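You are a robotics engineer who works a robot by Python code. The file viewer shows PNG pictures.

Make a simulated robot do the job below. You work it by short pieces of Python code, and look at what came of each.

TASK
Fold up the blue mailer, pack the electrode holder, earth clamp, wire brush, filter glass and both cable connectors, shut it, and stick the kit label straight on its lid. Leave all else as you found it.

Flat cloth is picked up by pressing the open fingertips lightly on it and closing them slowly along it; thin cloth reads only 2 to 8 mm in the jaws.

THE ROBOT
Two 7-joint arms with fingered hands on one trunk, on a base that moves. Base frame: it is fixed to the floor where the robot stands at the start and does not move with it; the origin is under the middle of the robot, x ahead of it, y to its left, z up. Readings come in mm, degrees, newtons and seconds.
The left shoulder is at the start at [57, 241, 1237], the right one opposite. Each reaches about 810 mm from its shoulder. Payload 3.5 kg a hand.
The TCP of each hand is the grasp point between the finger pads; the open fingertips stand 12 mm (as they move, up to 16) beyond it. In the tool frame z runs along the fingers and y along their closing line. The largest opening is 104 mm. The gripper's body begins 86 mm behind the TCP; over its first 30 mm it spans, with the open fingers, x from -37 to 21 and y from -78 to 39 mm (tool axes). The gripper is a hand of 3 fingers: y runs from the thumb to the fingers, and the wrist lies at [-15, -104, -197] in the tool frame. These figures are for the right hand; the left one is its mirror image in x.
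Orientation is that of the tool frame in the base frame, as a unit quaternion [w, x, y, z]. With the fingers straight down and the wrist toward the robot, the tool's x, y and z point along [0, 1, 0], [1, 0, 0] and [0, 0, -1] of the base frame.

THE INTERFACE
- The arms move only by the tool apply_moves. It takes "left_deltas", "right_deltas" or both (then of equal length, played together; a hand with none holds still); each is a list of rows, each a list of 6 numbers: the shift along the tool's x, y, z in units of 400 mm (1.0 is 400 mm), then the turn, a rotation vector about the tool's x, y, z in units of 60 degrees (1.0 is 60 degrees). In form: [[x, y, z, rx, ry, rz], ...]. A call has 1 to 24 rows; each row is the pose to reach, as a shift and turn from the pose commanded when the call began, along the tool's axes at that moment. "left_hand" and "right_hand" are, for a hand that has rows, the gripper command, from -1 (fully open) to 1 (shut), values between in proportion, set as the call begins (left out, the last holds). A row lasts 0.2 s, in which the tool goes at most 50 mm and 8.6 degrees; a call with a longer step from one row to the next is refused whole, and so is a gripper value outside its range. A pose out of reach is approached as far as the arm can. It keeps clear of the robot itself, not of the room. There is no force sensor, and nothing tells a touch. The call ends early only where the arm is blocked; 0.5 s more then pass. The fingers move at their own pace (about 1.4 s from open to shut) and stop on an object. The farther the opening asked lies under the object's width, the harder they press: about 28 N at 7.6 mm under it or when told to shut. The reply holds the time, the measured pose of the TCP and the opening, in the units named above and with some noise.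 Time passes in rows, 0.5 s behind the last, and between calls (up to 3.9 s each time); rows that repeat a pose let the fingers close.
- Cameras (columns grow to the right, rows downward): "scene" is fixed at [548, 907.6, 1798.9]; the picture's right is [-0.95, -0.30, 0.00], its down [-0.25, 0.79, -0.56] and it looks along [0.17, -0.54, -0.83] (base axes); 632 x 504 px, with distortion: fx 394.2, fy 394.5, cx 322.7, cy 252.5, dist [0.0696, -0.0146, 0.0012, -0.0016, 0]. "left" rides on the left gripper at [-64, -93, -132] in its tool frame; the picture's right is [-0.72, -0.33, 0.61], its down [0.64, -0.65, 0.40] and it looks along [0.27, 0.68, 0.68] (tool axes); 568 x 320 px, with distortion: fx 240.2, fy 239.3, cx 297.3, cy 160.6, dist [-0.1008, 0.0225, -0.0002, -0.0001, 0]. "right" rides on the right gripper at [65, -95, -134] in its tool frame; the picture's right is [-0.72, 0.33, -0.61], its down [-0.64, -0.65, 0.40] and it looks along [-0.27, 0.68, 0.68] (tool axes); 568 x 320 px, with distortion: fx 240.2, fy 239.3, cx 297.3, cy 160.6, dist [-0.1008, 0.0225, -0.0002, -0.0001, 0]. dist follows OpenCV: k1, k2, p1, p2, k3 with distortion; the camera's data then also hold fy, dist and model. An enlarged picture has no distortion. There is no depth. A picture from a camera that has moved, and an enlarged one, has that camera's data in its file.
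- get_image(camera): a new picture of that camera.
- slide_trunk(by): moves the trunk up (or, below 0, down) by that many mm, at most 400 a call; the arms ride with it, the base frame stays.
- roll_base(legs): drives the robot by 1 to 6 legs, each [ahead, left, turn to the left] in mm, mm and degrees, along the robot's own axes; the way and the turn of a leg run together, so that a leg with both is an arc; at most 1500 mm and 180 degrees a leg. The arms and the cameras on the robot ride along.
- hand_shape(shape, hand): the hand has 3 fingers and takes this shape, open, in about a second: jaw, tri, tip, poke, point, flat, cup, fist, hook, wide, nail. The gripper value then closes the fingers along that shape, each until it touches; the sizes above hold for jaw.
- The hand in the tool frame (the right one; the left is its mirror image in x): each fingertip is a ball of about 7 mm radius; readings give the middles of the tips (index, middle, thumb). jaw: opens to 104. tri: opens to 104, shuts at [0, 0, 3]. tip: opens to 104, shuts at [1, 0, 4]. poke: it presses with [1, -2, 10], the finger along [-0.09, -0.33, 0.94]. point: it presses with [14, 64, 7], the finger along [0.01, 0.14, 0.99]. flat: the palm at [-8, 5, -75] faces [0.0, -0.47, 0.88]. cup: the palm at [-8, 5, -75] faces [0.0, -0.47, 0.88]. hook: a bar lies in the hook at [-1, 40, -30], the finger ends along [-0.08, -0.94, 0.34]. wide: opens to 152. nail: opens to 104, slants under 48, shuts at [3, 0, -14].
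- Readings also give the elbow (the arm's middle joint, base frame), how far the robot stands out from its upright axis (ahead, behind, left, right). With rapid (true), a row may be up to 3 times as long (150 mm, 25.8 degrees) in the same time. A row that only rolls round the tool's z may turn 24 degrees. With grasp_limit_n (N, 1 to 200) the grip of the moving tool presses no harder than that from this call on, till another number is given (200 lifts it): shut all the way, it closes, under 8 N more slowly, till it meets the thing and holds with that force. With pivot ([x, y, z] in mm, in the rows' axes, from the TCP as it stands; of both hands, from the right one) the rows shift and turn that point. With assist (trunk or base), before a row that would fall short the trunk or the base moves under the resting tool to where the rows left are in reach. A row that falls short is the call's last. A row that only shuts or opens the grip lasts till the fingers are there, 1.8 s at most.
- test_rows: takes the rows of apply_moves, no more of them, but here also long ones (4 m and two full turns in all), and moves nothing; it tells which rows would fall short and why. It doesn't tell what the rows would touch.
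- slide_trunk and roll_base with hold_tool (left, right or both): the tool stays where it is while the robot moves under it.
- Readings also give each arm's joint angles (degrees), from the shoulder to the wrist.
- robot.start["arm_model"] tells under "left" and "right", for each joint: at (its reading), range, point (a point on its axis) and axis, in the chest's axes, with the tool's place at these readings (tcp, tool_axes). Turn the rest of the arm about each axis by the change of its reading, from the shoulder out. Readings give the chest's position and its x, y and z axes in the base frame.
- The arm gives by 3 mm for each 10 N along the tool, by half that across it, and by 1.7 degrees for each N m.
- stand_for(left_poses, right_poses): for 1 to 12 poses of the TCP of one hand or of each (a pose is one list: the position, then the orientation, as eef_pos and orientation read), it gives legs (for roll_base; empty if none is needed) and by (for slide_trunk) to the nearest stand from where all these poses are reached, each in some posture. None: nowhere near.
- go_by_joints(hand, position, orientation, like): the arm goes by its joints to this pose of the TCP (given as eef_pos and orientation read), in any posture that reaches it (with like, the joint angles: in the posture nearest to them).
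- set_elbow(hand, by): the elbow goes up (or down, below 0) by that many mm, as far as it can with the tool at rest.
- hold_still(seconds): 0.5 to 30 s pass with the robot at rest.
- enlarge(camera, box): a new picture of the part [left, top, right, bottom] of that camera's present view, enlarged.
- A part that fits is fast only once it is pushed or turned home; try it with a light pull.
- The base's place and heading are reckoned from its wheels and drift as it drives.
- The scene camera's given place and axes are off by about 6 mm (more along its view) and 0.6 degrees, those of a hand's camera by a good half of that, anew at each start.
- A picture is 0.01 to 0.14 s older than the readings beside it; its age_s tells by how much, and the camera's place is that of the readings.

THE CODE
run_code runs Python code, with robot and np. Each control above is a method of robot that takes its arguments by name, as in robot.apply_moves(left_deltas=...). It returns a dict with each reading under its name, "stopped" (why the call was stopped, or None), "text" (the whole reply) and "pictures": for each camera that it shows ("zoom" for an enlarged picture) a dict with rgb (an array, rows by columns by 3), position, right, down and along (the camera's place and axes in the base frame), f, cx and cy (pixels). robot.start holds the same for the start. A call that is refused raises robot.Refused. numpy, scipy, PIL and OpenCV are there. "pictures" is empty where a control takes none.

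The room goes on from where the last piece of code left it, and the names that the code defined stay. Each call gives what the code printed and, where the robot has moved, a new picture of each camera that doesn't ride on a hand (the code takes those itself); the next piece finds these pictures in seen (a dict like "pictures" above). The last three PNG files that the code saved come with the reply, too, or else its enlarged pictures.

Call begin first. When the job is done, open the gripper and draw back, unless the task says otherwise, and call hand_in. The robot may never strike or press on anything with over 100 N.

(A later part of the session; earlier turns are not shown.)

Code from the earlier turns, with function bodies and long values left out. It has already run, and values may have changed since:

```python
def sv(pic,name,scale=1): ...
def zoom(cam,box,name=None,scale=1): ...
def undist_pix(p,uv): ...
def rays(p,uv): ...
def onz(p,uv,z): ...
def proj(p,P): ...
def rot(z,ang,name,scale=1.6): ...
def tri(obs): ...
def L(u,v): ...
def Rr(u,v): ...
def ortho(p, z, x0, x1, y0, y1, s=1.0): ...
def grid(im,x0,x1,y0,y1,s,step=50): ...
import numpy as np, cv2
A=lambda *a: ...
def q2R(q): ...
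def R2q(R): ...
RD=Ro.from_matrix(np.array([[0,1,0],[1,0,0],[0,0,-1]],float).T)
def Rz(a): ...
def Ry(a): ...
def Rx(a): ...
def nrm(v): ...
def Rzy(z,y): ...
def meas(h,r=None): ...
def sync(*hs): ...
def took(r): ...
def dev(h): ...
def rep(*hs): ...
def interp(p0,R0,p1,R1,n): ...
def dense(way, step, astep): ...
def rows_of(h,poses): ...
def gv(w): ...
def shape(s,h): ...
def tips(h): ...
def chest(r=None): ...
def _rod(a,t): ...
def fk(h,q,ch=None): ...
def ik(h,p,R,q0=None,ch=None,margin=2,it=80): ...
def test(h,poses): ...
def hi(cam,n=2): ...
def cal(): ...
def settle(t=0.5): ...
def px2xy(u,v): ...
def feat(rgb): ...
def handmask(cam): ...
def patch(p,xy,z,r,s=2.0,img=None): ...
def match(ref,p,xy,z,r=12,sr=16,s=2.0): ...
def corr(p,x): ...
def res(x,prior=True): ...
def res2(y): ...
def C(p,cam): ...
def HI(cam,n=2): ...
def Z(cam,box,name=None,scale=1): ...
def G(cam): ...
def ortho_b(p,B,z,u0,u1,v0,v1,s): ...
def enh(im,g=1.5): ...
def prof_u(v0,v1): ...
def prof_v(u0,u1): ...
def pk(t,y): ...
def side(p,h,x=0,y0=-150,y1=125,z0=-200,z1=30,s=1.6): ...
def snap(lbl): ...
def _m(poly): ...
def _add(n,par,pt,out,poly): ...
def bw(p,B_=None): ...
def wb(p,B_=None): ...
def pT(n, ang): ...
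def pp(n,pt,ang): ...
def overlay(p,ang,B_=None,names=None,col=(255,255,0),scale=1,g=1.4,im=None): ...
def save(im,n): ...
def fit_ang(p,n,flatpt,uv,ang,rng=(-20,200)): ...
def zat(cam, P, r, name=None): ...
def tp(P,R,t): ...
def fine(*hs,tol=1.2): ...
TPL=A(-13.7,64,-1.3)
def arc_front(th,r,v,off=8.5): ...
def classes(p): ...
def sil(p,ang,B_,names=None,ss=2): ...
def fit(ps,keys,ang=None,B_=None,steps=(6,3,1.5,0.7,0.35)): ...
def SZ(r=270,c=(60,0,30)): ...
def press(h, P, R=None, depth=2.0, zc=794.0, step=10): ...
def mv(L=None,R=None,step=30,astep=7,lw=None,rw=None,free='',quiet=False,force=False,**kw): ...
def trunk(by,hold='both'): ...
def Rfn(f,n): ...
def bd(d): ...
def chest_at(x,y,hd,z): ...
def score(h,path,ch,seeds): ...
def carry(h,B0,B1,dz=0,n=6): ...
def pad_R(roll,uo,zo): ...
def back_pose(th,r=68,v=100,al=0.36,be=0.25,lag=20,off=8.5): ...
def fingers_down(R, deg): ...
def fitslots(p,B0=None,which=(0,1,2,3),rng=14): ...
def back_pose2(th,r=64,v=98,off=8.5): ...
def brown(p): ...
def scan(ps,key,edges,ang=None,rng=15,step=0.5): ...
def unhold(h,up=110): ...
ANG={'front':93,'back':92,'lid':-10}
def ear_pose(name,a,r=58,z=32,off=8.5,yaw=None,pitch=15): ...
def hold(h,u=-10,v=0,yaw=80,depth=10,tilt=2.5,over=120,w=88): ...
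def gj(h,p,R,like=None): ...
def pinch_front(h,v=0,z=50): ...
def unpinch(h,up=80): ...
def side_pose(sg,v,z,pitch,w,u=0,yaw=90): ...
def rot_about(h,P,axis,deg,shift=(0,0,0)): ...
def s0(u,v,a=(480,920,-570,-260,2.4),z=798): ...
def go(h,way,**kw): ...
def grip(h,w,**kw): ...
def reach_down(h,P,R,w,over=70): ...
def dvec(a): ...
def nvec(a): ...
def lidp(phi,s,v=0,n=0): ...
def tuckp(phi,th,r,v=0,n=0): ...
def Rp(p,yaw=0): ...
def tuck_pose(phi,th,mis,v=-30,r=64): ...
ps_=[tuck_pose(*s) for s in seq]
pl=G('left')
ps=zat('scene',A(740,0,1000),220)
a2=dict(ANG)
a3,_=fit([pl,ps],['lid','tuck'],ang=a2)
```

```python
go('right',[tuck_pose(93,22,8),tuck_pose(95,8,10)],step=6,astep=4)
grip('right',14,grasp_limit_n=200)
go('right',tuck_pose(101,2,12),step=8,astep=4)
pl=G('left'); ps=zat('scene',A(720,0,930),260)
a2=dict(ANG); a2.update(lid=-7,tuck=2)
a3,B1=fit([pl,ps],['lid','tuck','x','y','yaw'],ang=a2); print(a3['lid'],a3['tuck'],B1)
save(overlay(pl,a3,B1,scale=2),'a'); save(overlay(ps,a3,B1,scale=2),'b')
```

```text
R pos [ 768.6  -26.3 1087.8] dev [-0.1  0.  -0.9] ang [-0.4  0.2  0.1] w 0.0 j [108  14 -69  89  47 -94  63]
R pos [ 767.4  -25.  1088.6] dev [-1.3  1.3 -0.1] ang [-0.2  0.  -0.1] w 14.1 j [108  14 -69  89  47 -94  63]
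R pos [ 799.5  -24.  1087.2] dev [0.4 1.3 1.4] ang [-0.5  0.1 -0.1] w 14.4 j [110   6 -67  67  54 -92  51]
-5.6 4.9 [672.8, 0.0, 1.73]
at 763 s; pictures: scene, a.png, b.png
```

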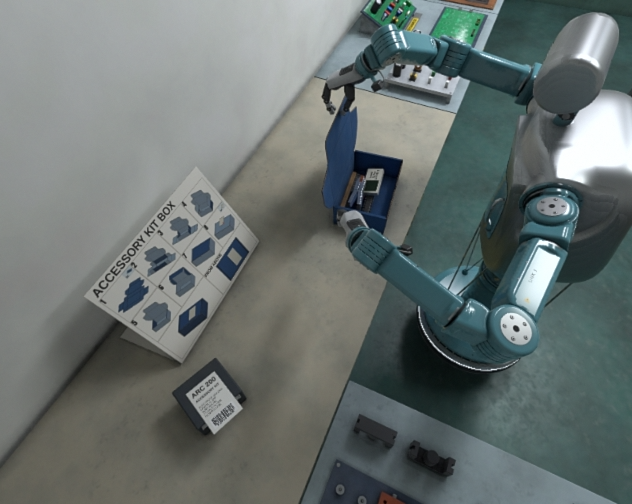

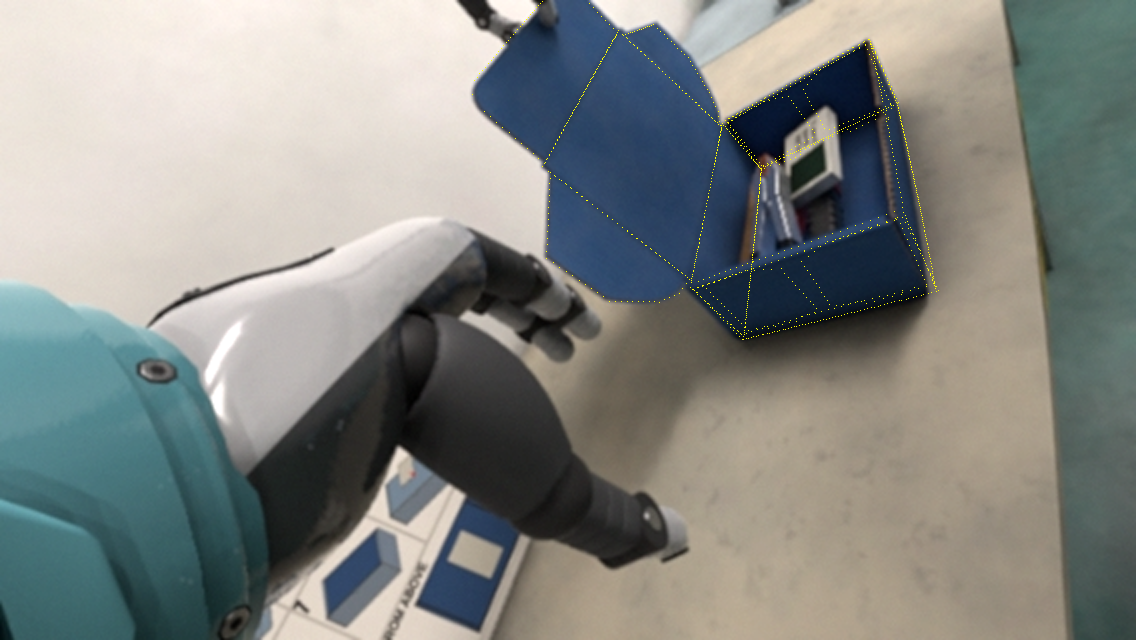

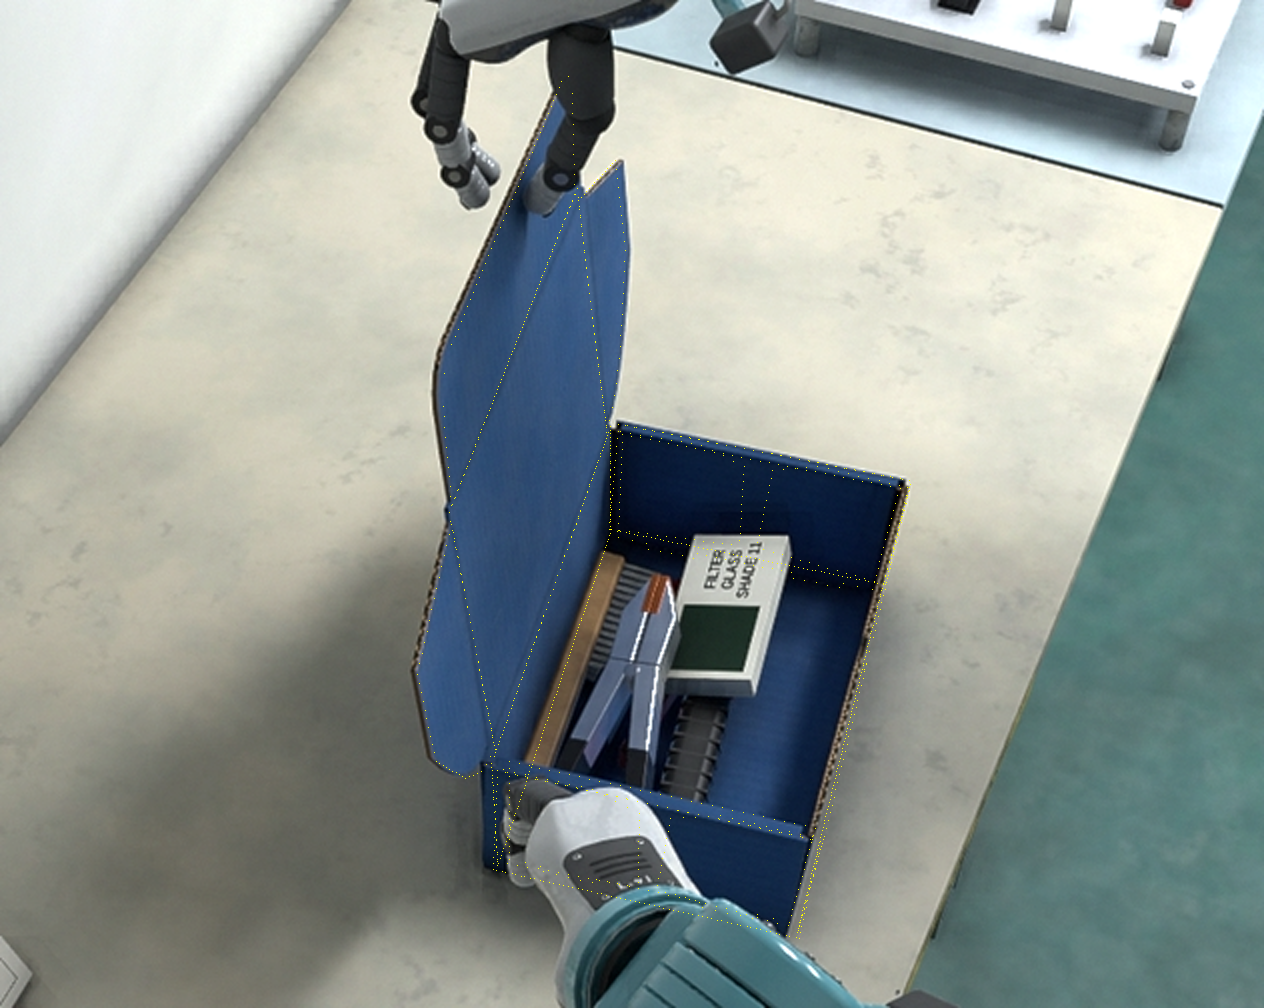

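```python
B=list(B1); ANG['lid']=-6; ANG['tuck']=4
def Rside(sg,tilt=70,yaw=8): return Rz(B[2]+sg*yaw)*Rx(-sg*tilt)*RD
shape('point','left')
RL=Rside(1,72,8)
q1=tp(bw(lidp(99,108,190,-45)),RL,TPL); q2=tp(bw(lidp(99,108,65,-35)),RL,TPL); q3=tp(bw(lidp(99,108,60,-9)),RL,TPL)
print(test('left',[q1,q2,q3]))
go('left',[q1,q2]); sync('left'); go('left',q3,step=10)
print([wb(t) for t in tips('left')], lidp(99,108,60,-9))
ps=zat('scene',A(720,0,960),260); save(overlay(ps,ANG,scale=1),'a'); sv(G('left'),'b',2)
```

```text
every row is in reach
left fingertips at the last pose, as now bent (base frame): [[771.0, 65.0, 972.0], [685.0, 108.0, 965.0], [740.0, 76.0, 983.0]]
L pos [677.   58.1 962.7] dev [ 0.4 -1.1  1.3] ang [ 0.1 -0.   0. ] w 95.9 j [ 119   50 -132  126  152   34   21]
L pos [702.9  56.5 956.5] dev [ 0.4  1.5 -0.8] ang [ 0.1 -0.   0. ] w 95.9 j [ 116   47 -129  120  150   31   24]
[array([ 93.5,  60. , 189.5]), array([ 16.7, 111.3, 184.8]), array([ 59.9,  80.2, 202. ])] [ 95.1  60.  190.8]
at 770 s; pictures: scene, a.png, b.png
```

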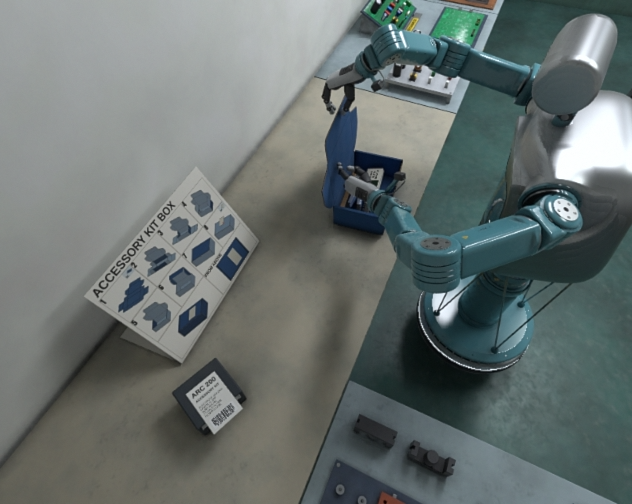

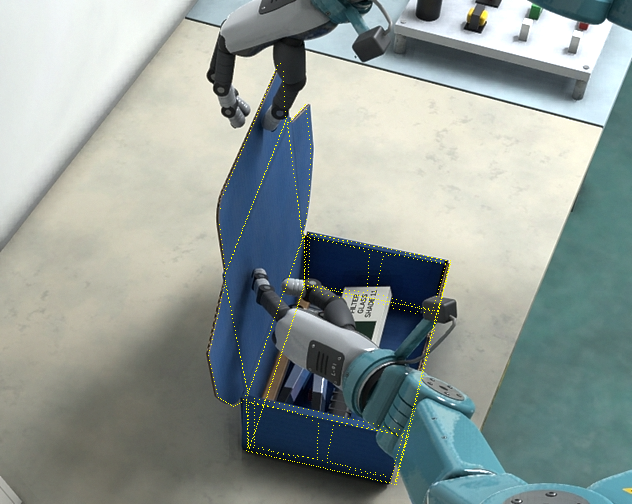

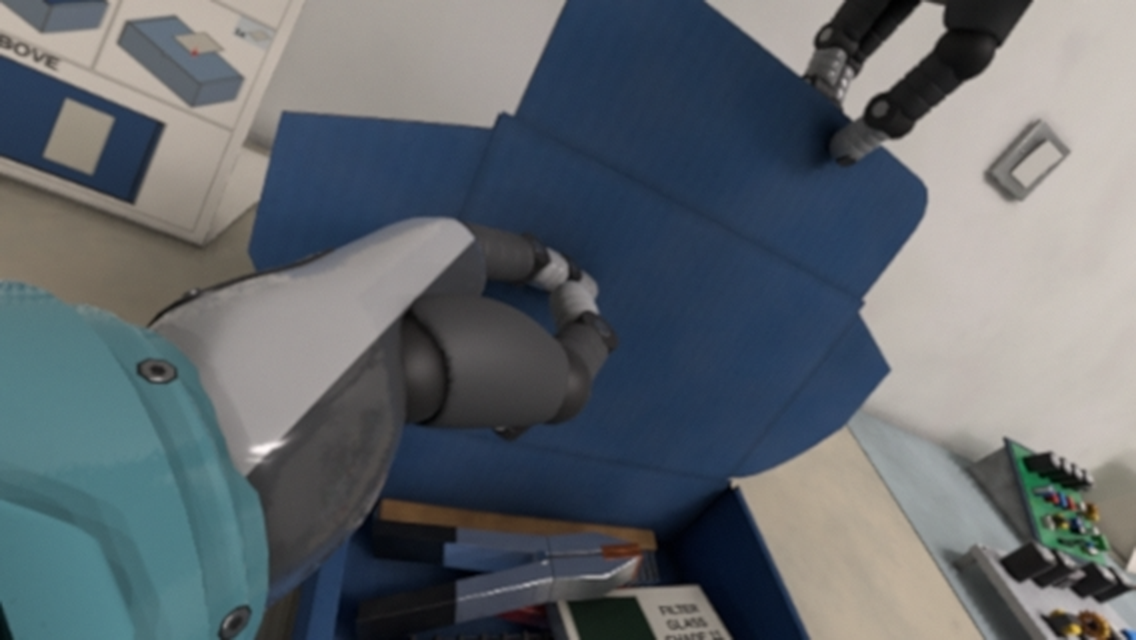

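```python
def fork_pose(phi,th,mis,v=-30,r=62,n=-5.5):
    R=Rp(90-(phi-th)+mis)
    return tp(bw(tuckp(phi,th,r,v,n)),R,A(0,0,3))
sync('right')
go('right',[fork_pose(98,8,8),fork_pose(98,20,4),fork_pose(98,35,0),fork_pose(98,50,-5)],step=8,astep=5)
rep('left')
pl=G('left'); ps=zat('scene',A(720,0,960),260)
a2=dict(ANG); a2.update(lid=-4,tuck=48)
a3,_=fit([pl,ps],['lid','tuck'],ang=a2); print(a3['lid'],a3['tuck'])
save(overlay(pl,a3,scale=2),'a'); save(overlay(ps,a3,scale=1),'b')
```

```text
R pos [ 733.7  -26.5 1065.9] dev [-1.9  1.6  0.2] ang [0.3 0.2 0.1] w 14.6 j [102  21 -79 117  20 -96  82]
L pos [699.8  55.4 955.3] dev [-2.7  0.4 -2. ] ang [ 0.1 -0.1 -0.2] w 95.9 j [ 116   47 -129  120  150   31   23]
1.6 34.5
at 773 s; pictures: scene, a.png, b.png
```

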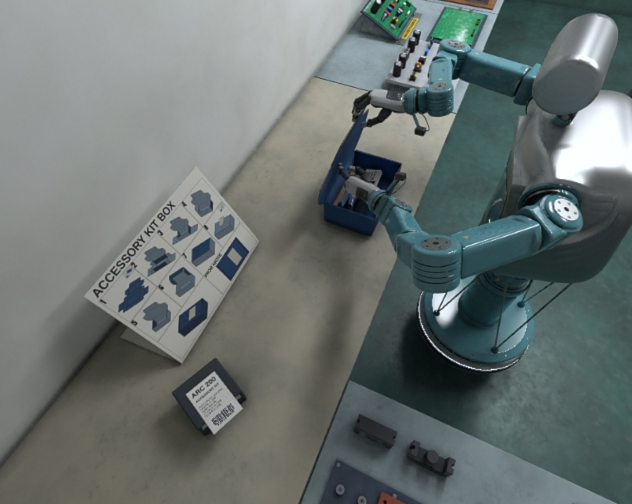

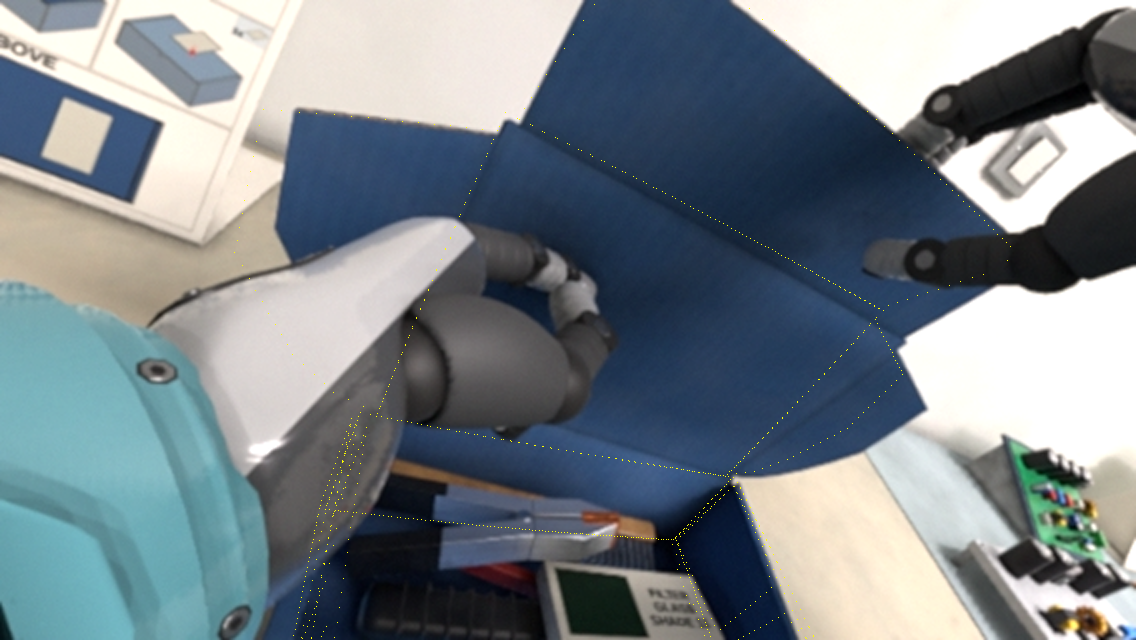

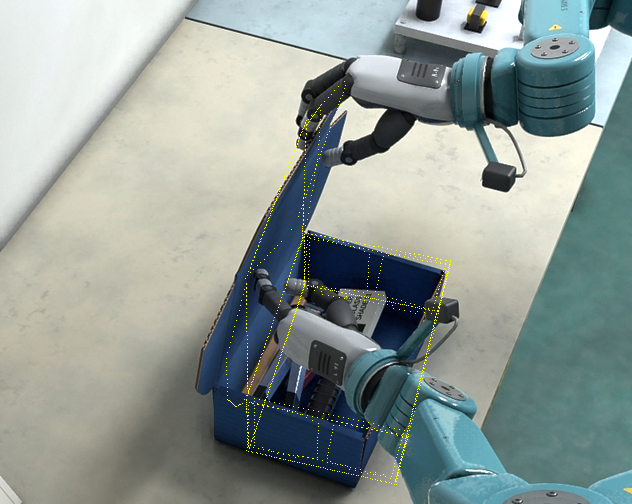

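```python
best=None
for yaw0,x0 in [(-5,688),(-3,684),(-7,690)]:
    a2=dict(ANG); a2.update(lid=6,tuck=28)
    a3,B1=fit([pl,ps],['x','y','yaw','lid','tuck'],ang=a2,B_=[x0,0,yaw0]); print(a3['lid'],a3['tuck'],B1)
save(overlay(pl,a3,B1,scale=2),'a'); save(overlay(ps,a3,B1,scale=2),'b')
print([wb(t,B1) for t in tips('right')],[wb(t,B1) for t in tips('left')])
```

```text
6.7 26.6 [682.7, 7.5, -5.45]
7.4 25.1 [684.6, 7.5, -5.25]
8.9 23.6 [688.3, 7.15, -5.51]
[array([ 61.8, -21.6, 291. ]), array([ 62.3, -38.9, 290.1]), array([ 38.4, -30.1, 274.2])] [array([ 68.5,  61.2, 187.4]), array([-15. , 102.5, 183.5]), array([ 31.7,  77.1, 200.8])]
at 773 s; pictures: a.png, b.png
```

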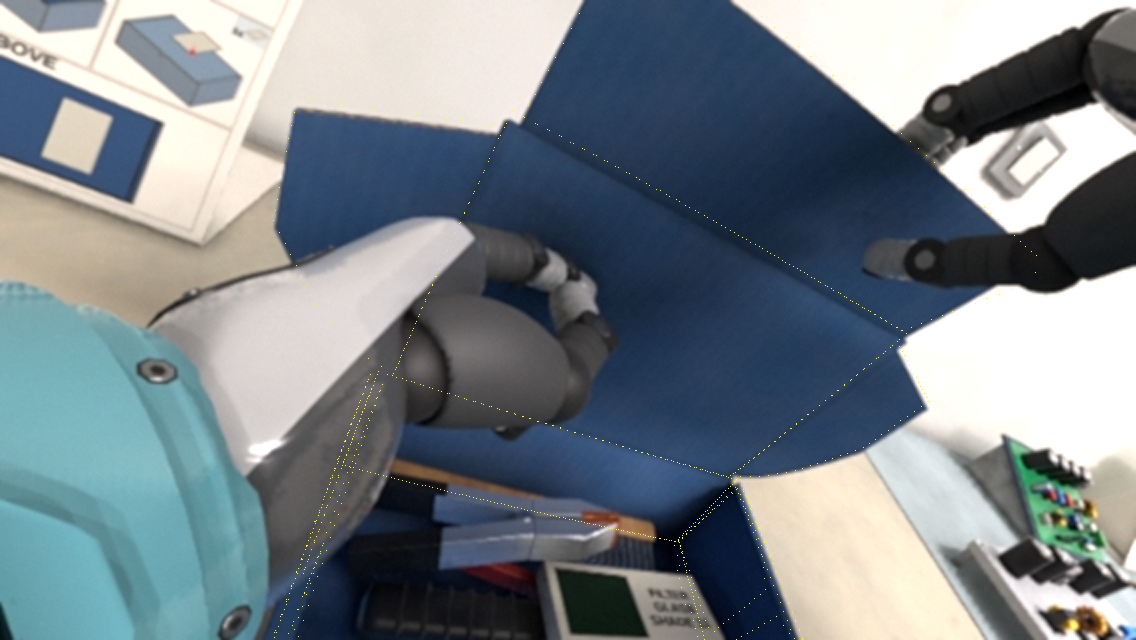

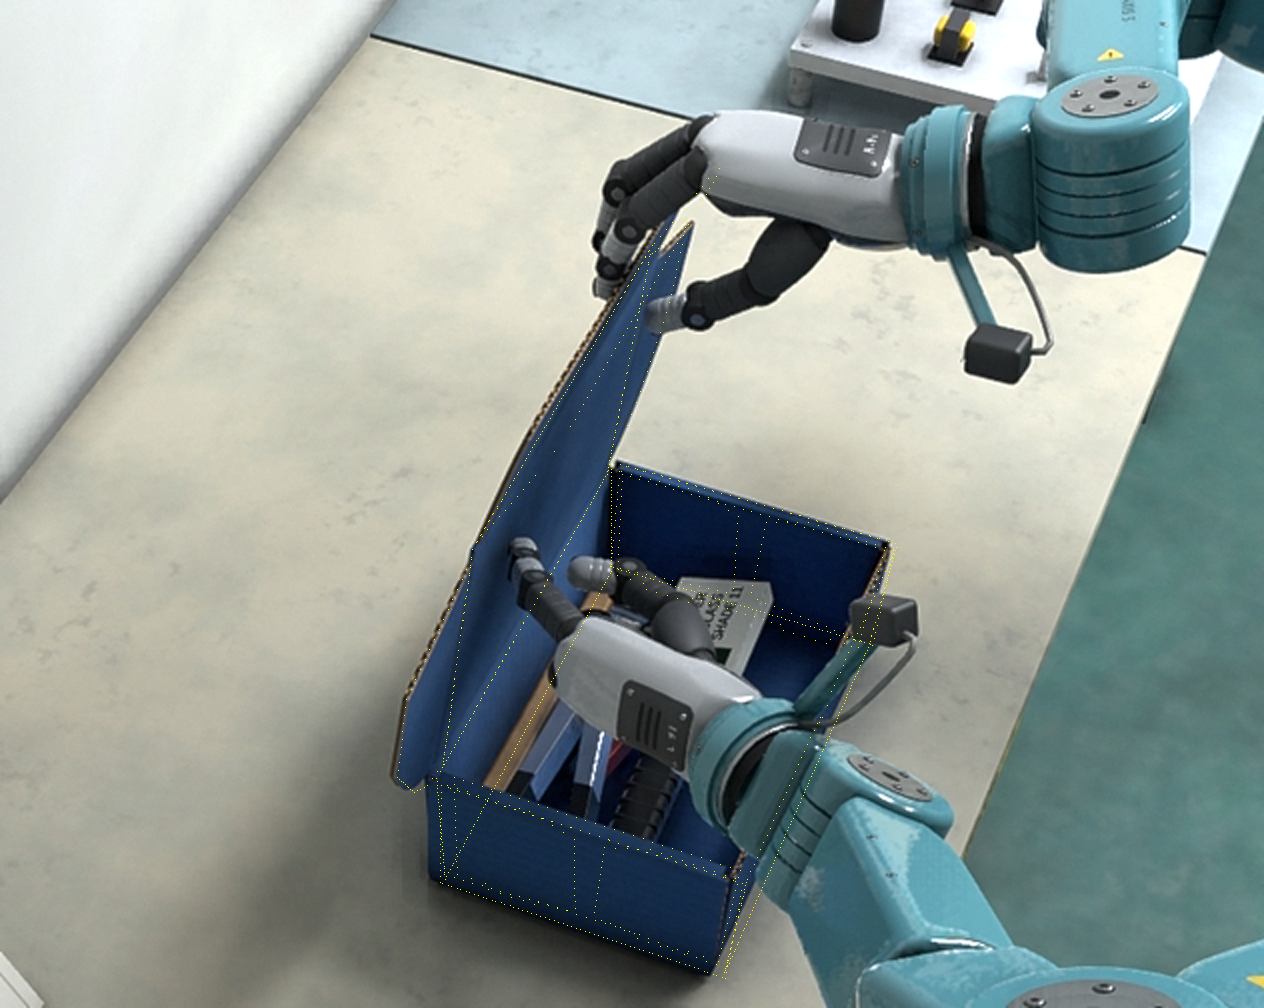

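```python
B=[688.3,7.15,-5.5]
sync('right')
go('right',[fork_pose(90,16,6,v=-28),fork_pose(97,8,8,v=-22,n=0)],step=8,astep=5)
pl=G('left'); ps=zat('scene',A(730,0,950),260)
a2=dict(ANG); a2.update(lid=-3,tuck=8)
a3,B1=fit([pl,ps],['x','y','yaw','lid','tuck'],ang=a2); print(a3['lid'],a3['tuck'],B1)
save(overlay(pl,a3,B1,scale=2),'a'); save(overlay(ps,a3,B1,scale=2),'b')
```

```text
R pos [ 790.8  -27.  1083.8] dev [ 0.1 -2.2 -2.5] ang [-0.   0.1 -0.2] w 14.6 j [108   8 -68  77  47 -96  63]
-2.3 8.4 [685.55, 8.3, -5.5]
at 775 s; pictures: scene, a.png, b.png
```

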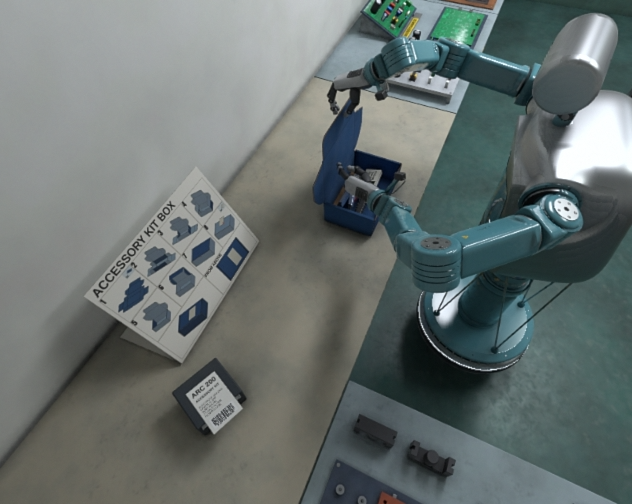

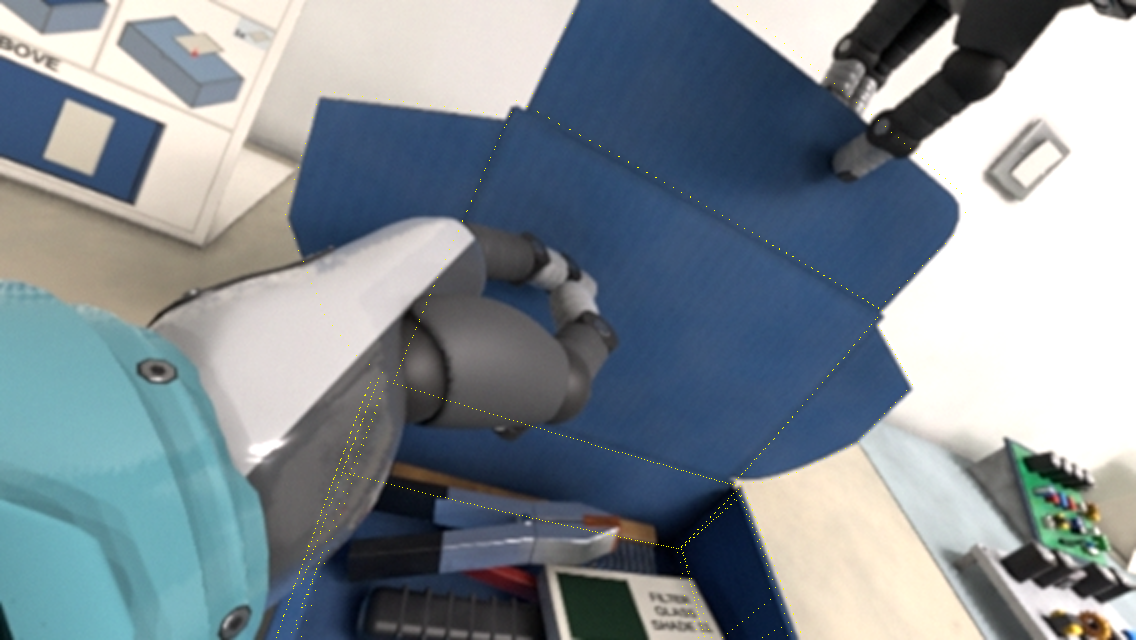

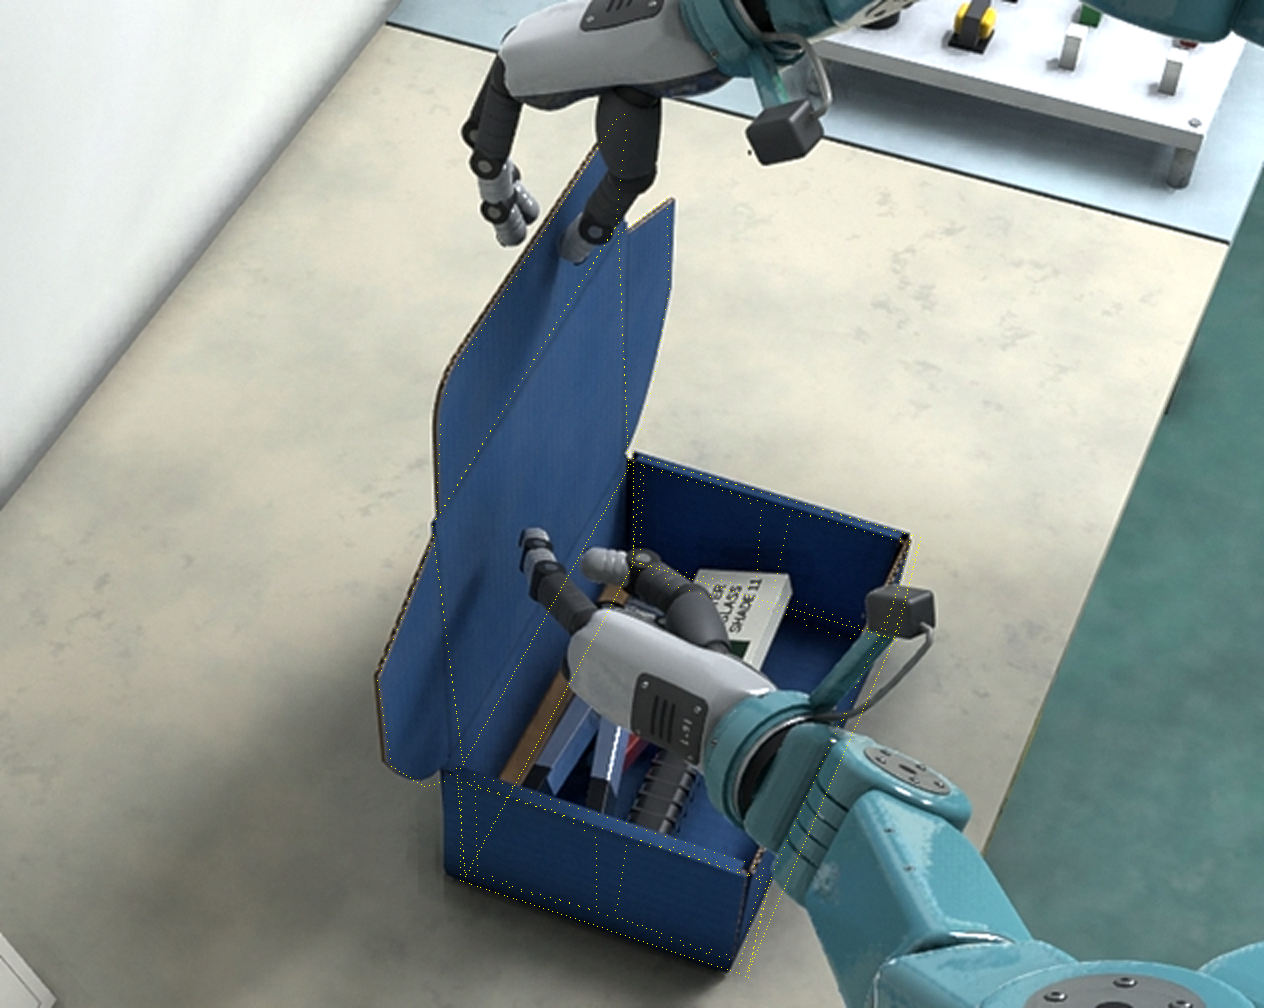

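```python
B=[689,7.5,-5.5]
def fork_pose(phi,th,mis,v=-8,r=62,n=-5.5,yaw=0):
    R=Rz(yaw)*Rp(90-(phi-th)+mis)
    return tp(bw(tuckp(phi,th,r,v,n)),R,A(0,0,3))
RL=Rside(1,85,10)
q2=tp(bw(lidp(97,140,25,-25)),RL,TPL); q3=tp(bw(lidp(97,146,5,-9)),RL,TPL)
print(test('left',[q2,q3]))
mv(L=q2,R=fork_pose(97,8,8,n=0),step=15); sync('left','right'); go('left',q3,step=8)
go('right',[fork_pose(96,12,8),fork_pose(96,25,3),fork_pose(96,45,-4,yaw=4)],step=8,astep=5)
rep('left')
pl=G('left'); ps=zat('scene',A(730,0,950),260)
a2=dict(ANG); a2.update(lid=-1,tuck=42)
a3,B1=fit([ps],['x','y','yaw','lid','tuck'],ang=a2); print(a3['lid'],a3['tuck'],B1)
save(overlay(pl,a3,B1,scale=2),'a'); save(overlay(ps,a3,B1,scale=2),'b')
```

```text
every row is in reach
left fingertips at the last pose, as now bent (base frame): [[784.0, 3.0, 1008.0], [710.0, 56.0, 989.0], [750.0, 27.0, 1013.0]]
L pos [706.4  20.7 989.7] dev [-0.2  1.  -1.2] ang [ 0.1 -0.   0. ] w 95.9 j [ 102   47 -113  114  133   27   39]
R pos [ 791.6  -12.8 1084. ] dev [-1.2 -2.3 -2.3] ang [ 0.  -0.  -0.2] w 14.6 j [109   6 -68  74  46 -96  63]
L pos [721.  -2. 995.] dev [-0.2 -0.2  0.1] ang [ 0.1 -0.   0. ] w 95.9 j [ 103   42 -113  110  136   27   38]
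R pos [ 748.4   -5.7 1072. ] dev [1.7 0.5 3.2] ang [ 0.  -0.7 -0. ] w 14.7 j [104  15 -80 108  21 -98  83]
L pos [719.6  -2.2 995.8] dev [-1.6 -0.4  0.9] ang [-0.1 -0.1  0.1] w 95.9 j [ 103   42 -113  110  136   28   38]
-1.0 36.0 [690.5, 9.0, -5.5]
at 780 s; pictures: scene, a.png, b.png
```

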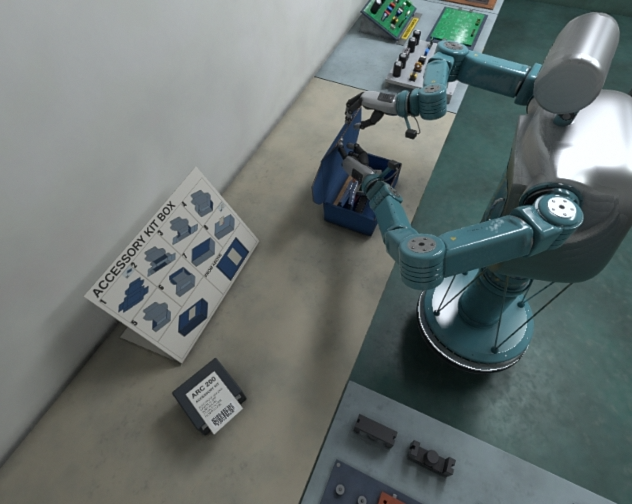

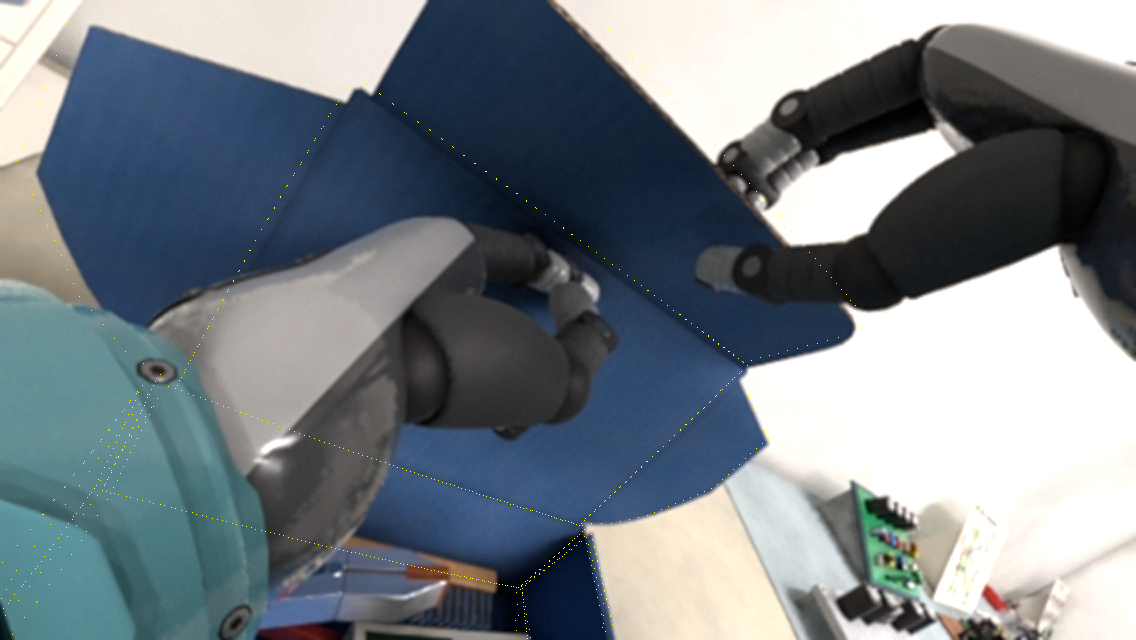

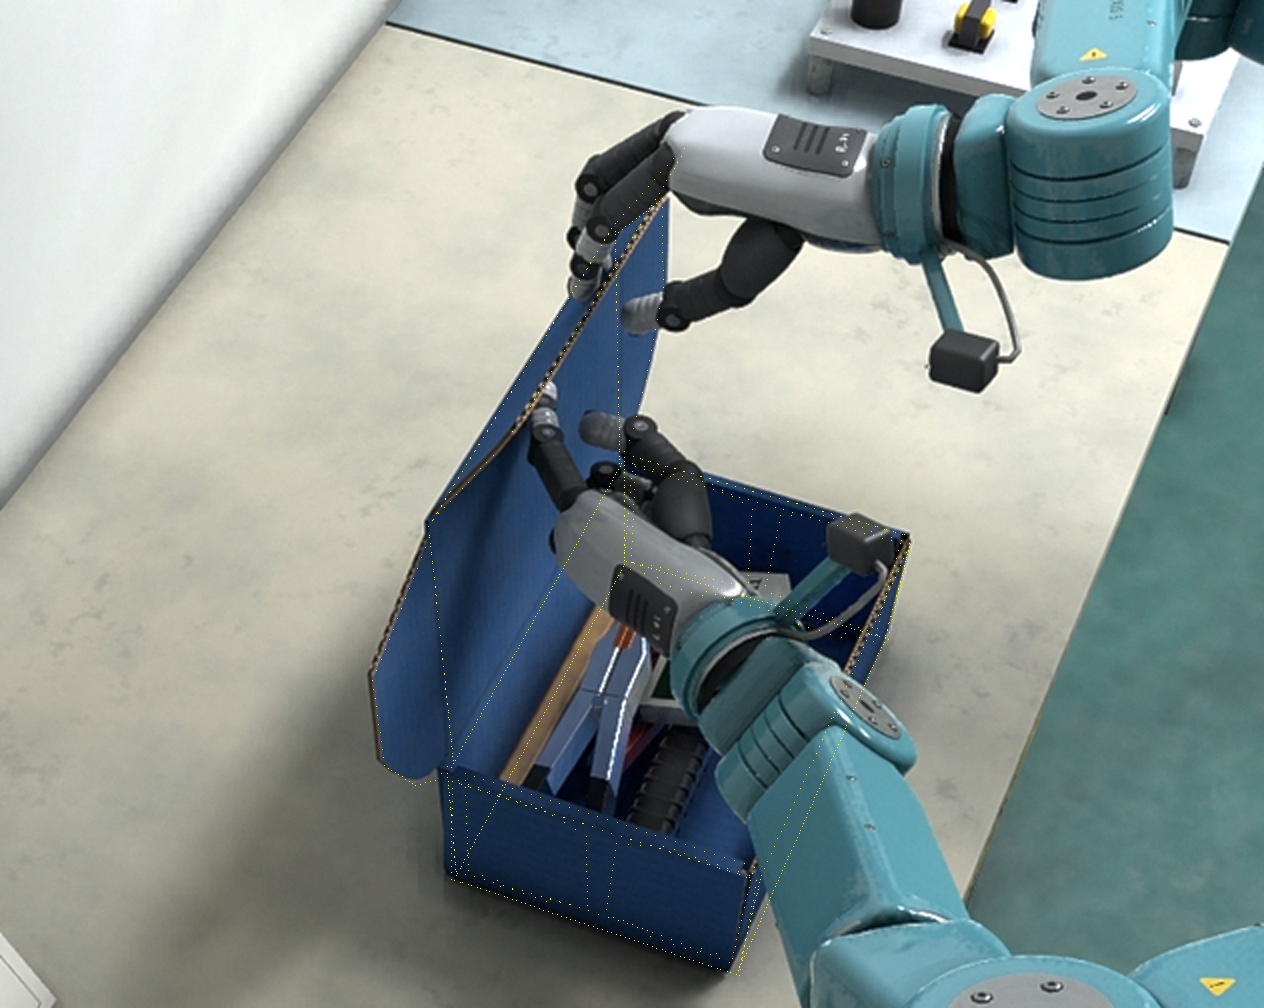

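```python
B=[690,8.3,-5.5]
go('right',[fork_pose(95,55,-6,r=58,yaw=6),fork_pose(95,66,-10,r=56,yaw=8)],step=8,astep=5)
q4=tp(bw(lidp(97,122,12,-9)),RL,TPL)
mv(L=q4,R=fork_pose(95,82,-16,r=56,yaw=10),step=6,astep=4)
pl=G('left'); ps=zat('scene',A(730,0,950),260)
a2=dict(ANG); a2.update(lid=-1,tuck=78)
a3,B1=fit([ps,pl],['x','y','yaw','lid','tuck'],ang=a2); print(a3['lid'],a3['tuck'],B1)
save(overlay(pl,a3,B1,scale=2),'a'); save(overlay(ps,a3,B1,scale=2),'b')
```

```text
R pos [ 735.    -3.9 1049.2] dev [-1.1  0.6  3.1] ang [ 0.2 -0.4  0.3] w 14.5 j [100  18 -92 118  -1 -97  92]
L pos [720.    6.4 971.2] dev [0.  0.2 0.1] ang [ 0.1 -0.1 -0. ] w 96.1 j [  98   43 -111  108  129   26   41]
R pos [ 729.2   -4.1 1035.1] dev [-2.4  0.1  4.5] ang [ 0.4 -0.2  0.3] w 15.3 j [  97   19 -100  119  -17  -97   97]
-0.7 82.2 [694.05, 6.1, -6.19]
at 783 s; pictures: scene, a.png, b.png
```

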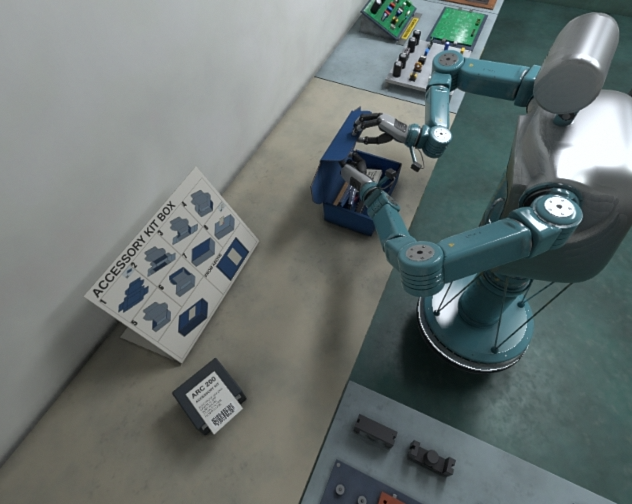

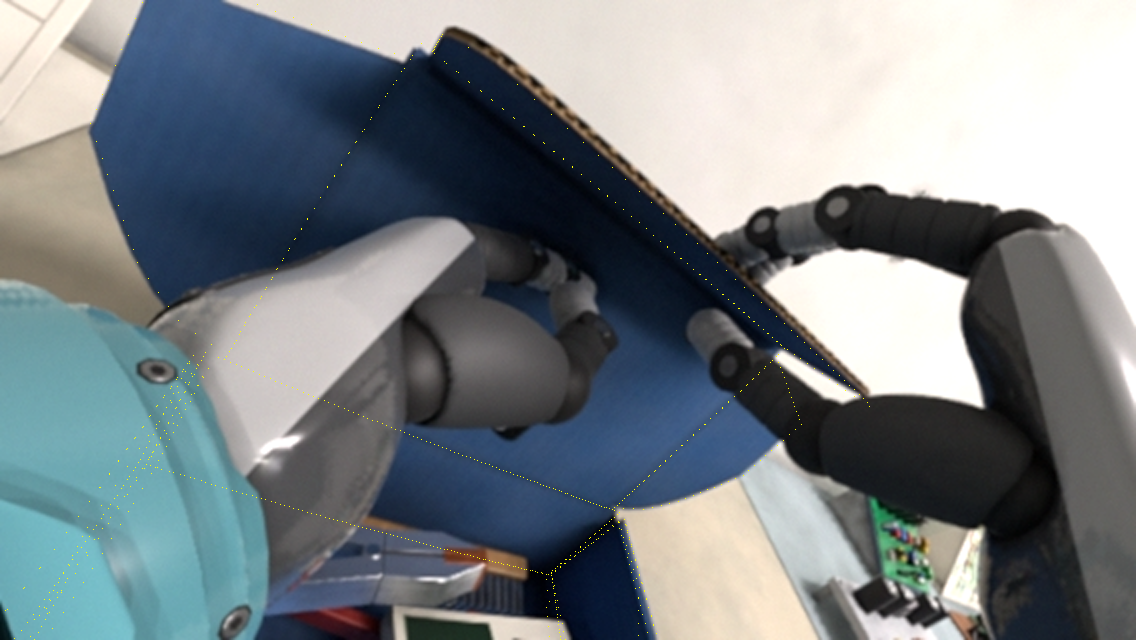

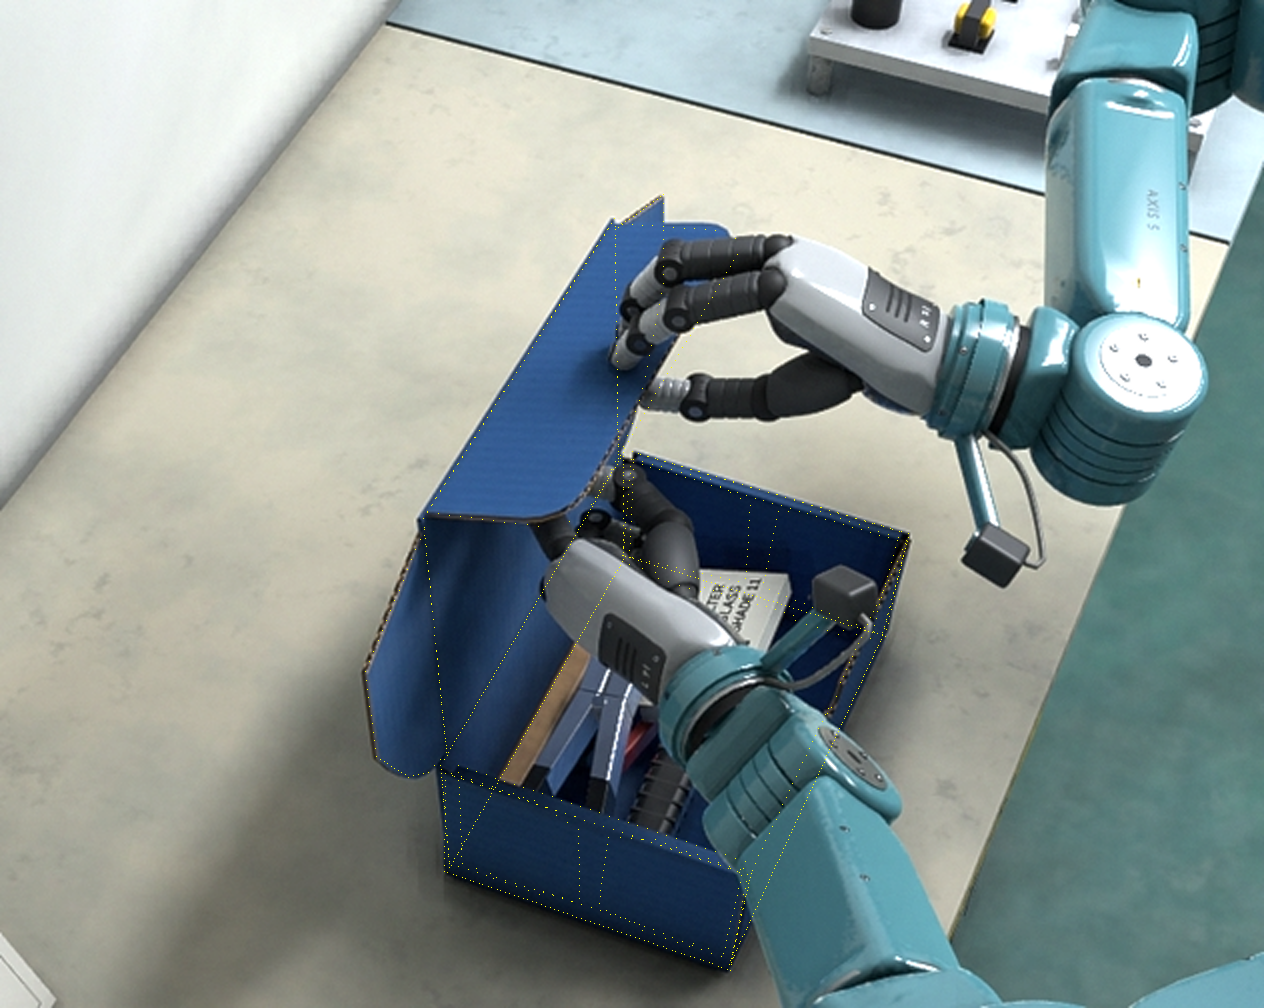

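```python
q5=tp(bw(lidp(96,105,22,-9)),RL,TPL)
mv(L=q5,R=fork_pose(95,94,-22,r=56,v=-12,yaw=10),step=6,astep=4)
go('right',fork_pose(95,106,-28,r=56,v=-14,yaw=10),step=6,astep=4)
pl=G('left'); ps=zat('scene',A(730,0,950),260)
a2=dict(ANG); a2.update(lid=-1,tuck=100)
a3,B1=fit([ps,pl],['lid','tuck'],ang=a2); print(a3['lid'],a3['tuck'],B1)
save(overlay(pl,a3,B1,scale=2),'a'); save(overlay(ps,a3,B1,scale=1),'b')
go('right',[fork_pose(96,85,-18,r=57,v=-12,yaw=10),fork_pose(97,62,-10,r=58,v=-12,yaw=8,n=0)],step=8,astep=5)
ps=zat('scene',A(730,0,950),260)
a2=dict(ANG); a2.update(lid=-2,tuck=62)
a3,B1=fit([ps],['lid','tuck'],ang=a2); print(a3['lid'],a3['tuck'],B1)
save(overlay(ps,a3,B1,scale=2),'c')
```

```text
L pos [718.   17.3 954.5] dev [1.  0.8 0.2] ang [-0.1  0.  -0. ] w 96.1 j [  94   44 -110  108  124   26   44]
R pos [ 730.8   -5.2 1022.4] dev [-0.   3.   3.9] ang [ 0.1 -0.2  0.4] w 15.4 j [  95   19 -104  117  -27  -98  100]
R pos [ 730.5   -8.6 1008.7] dev [-2.2  1.8  2. ] ang [-0.2 -0.2  0.3] w 15.2 j [  94   18 -109  113  -36 -100  104]
-2.1 103.7 [690.0, 8.3, -5.5]
R pos [ 748.1   -7.6 1056.8] dev [2.6 1.8 0.1] ang [-0.3  0.1  0.3] w 14.3 j [103  19 -88 115  10 -93  88]
-2.7 62.2 [690.0, 8.3, -5.5]
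at 788 s; pictures: scene, a.png, b.png, c.png
```

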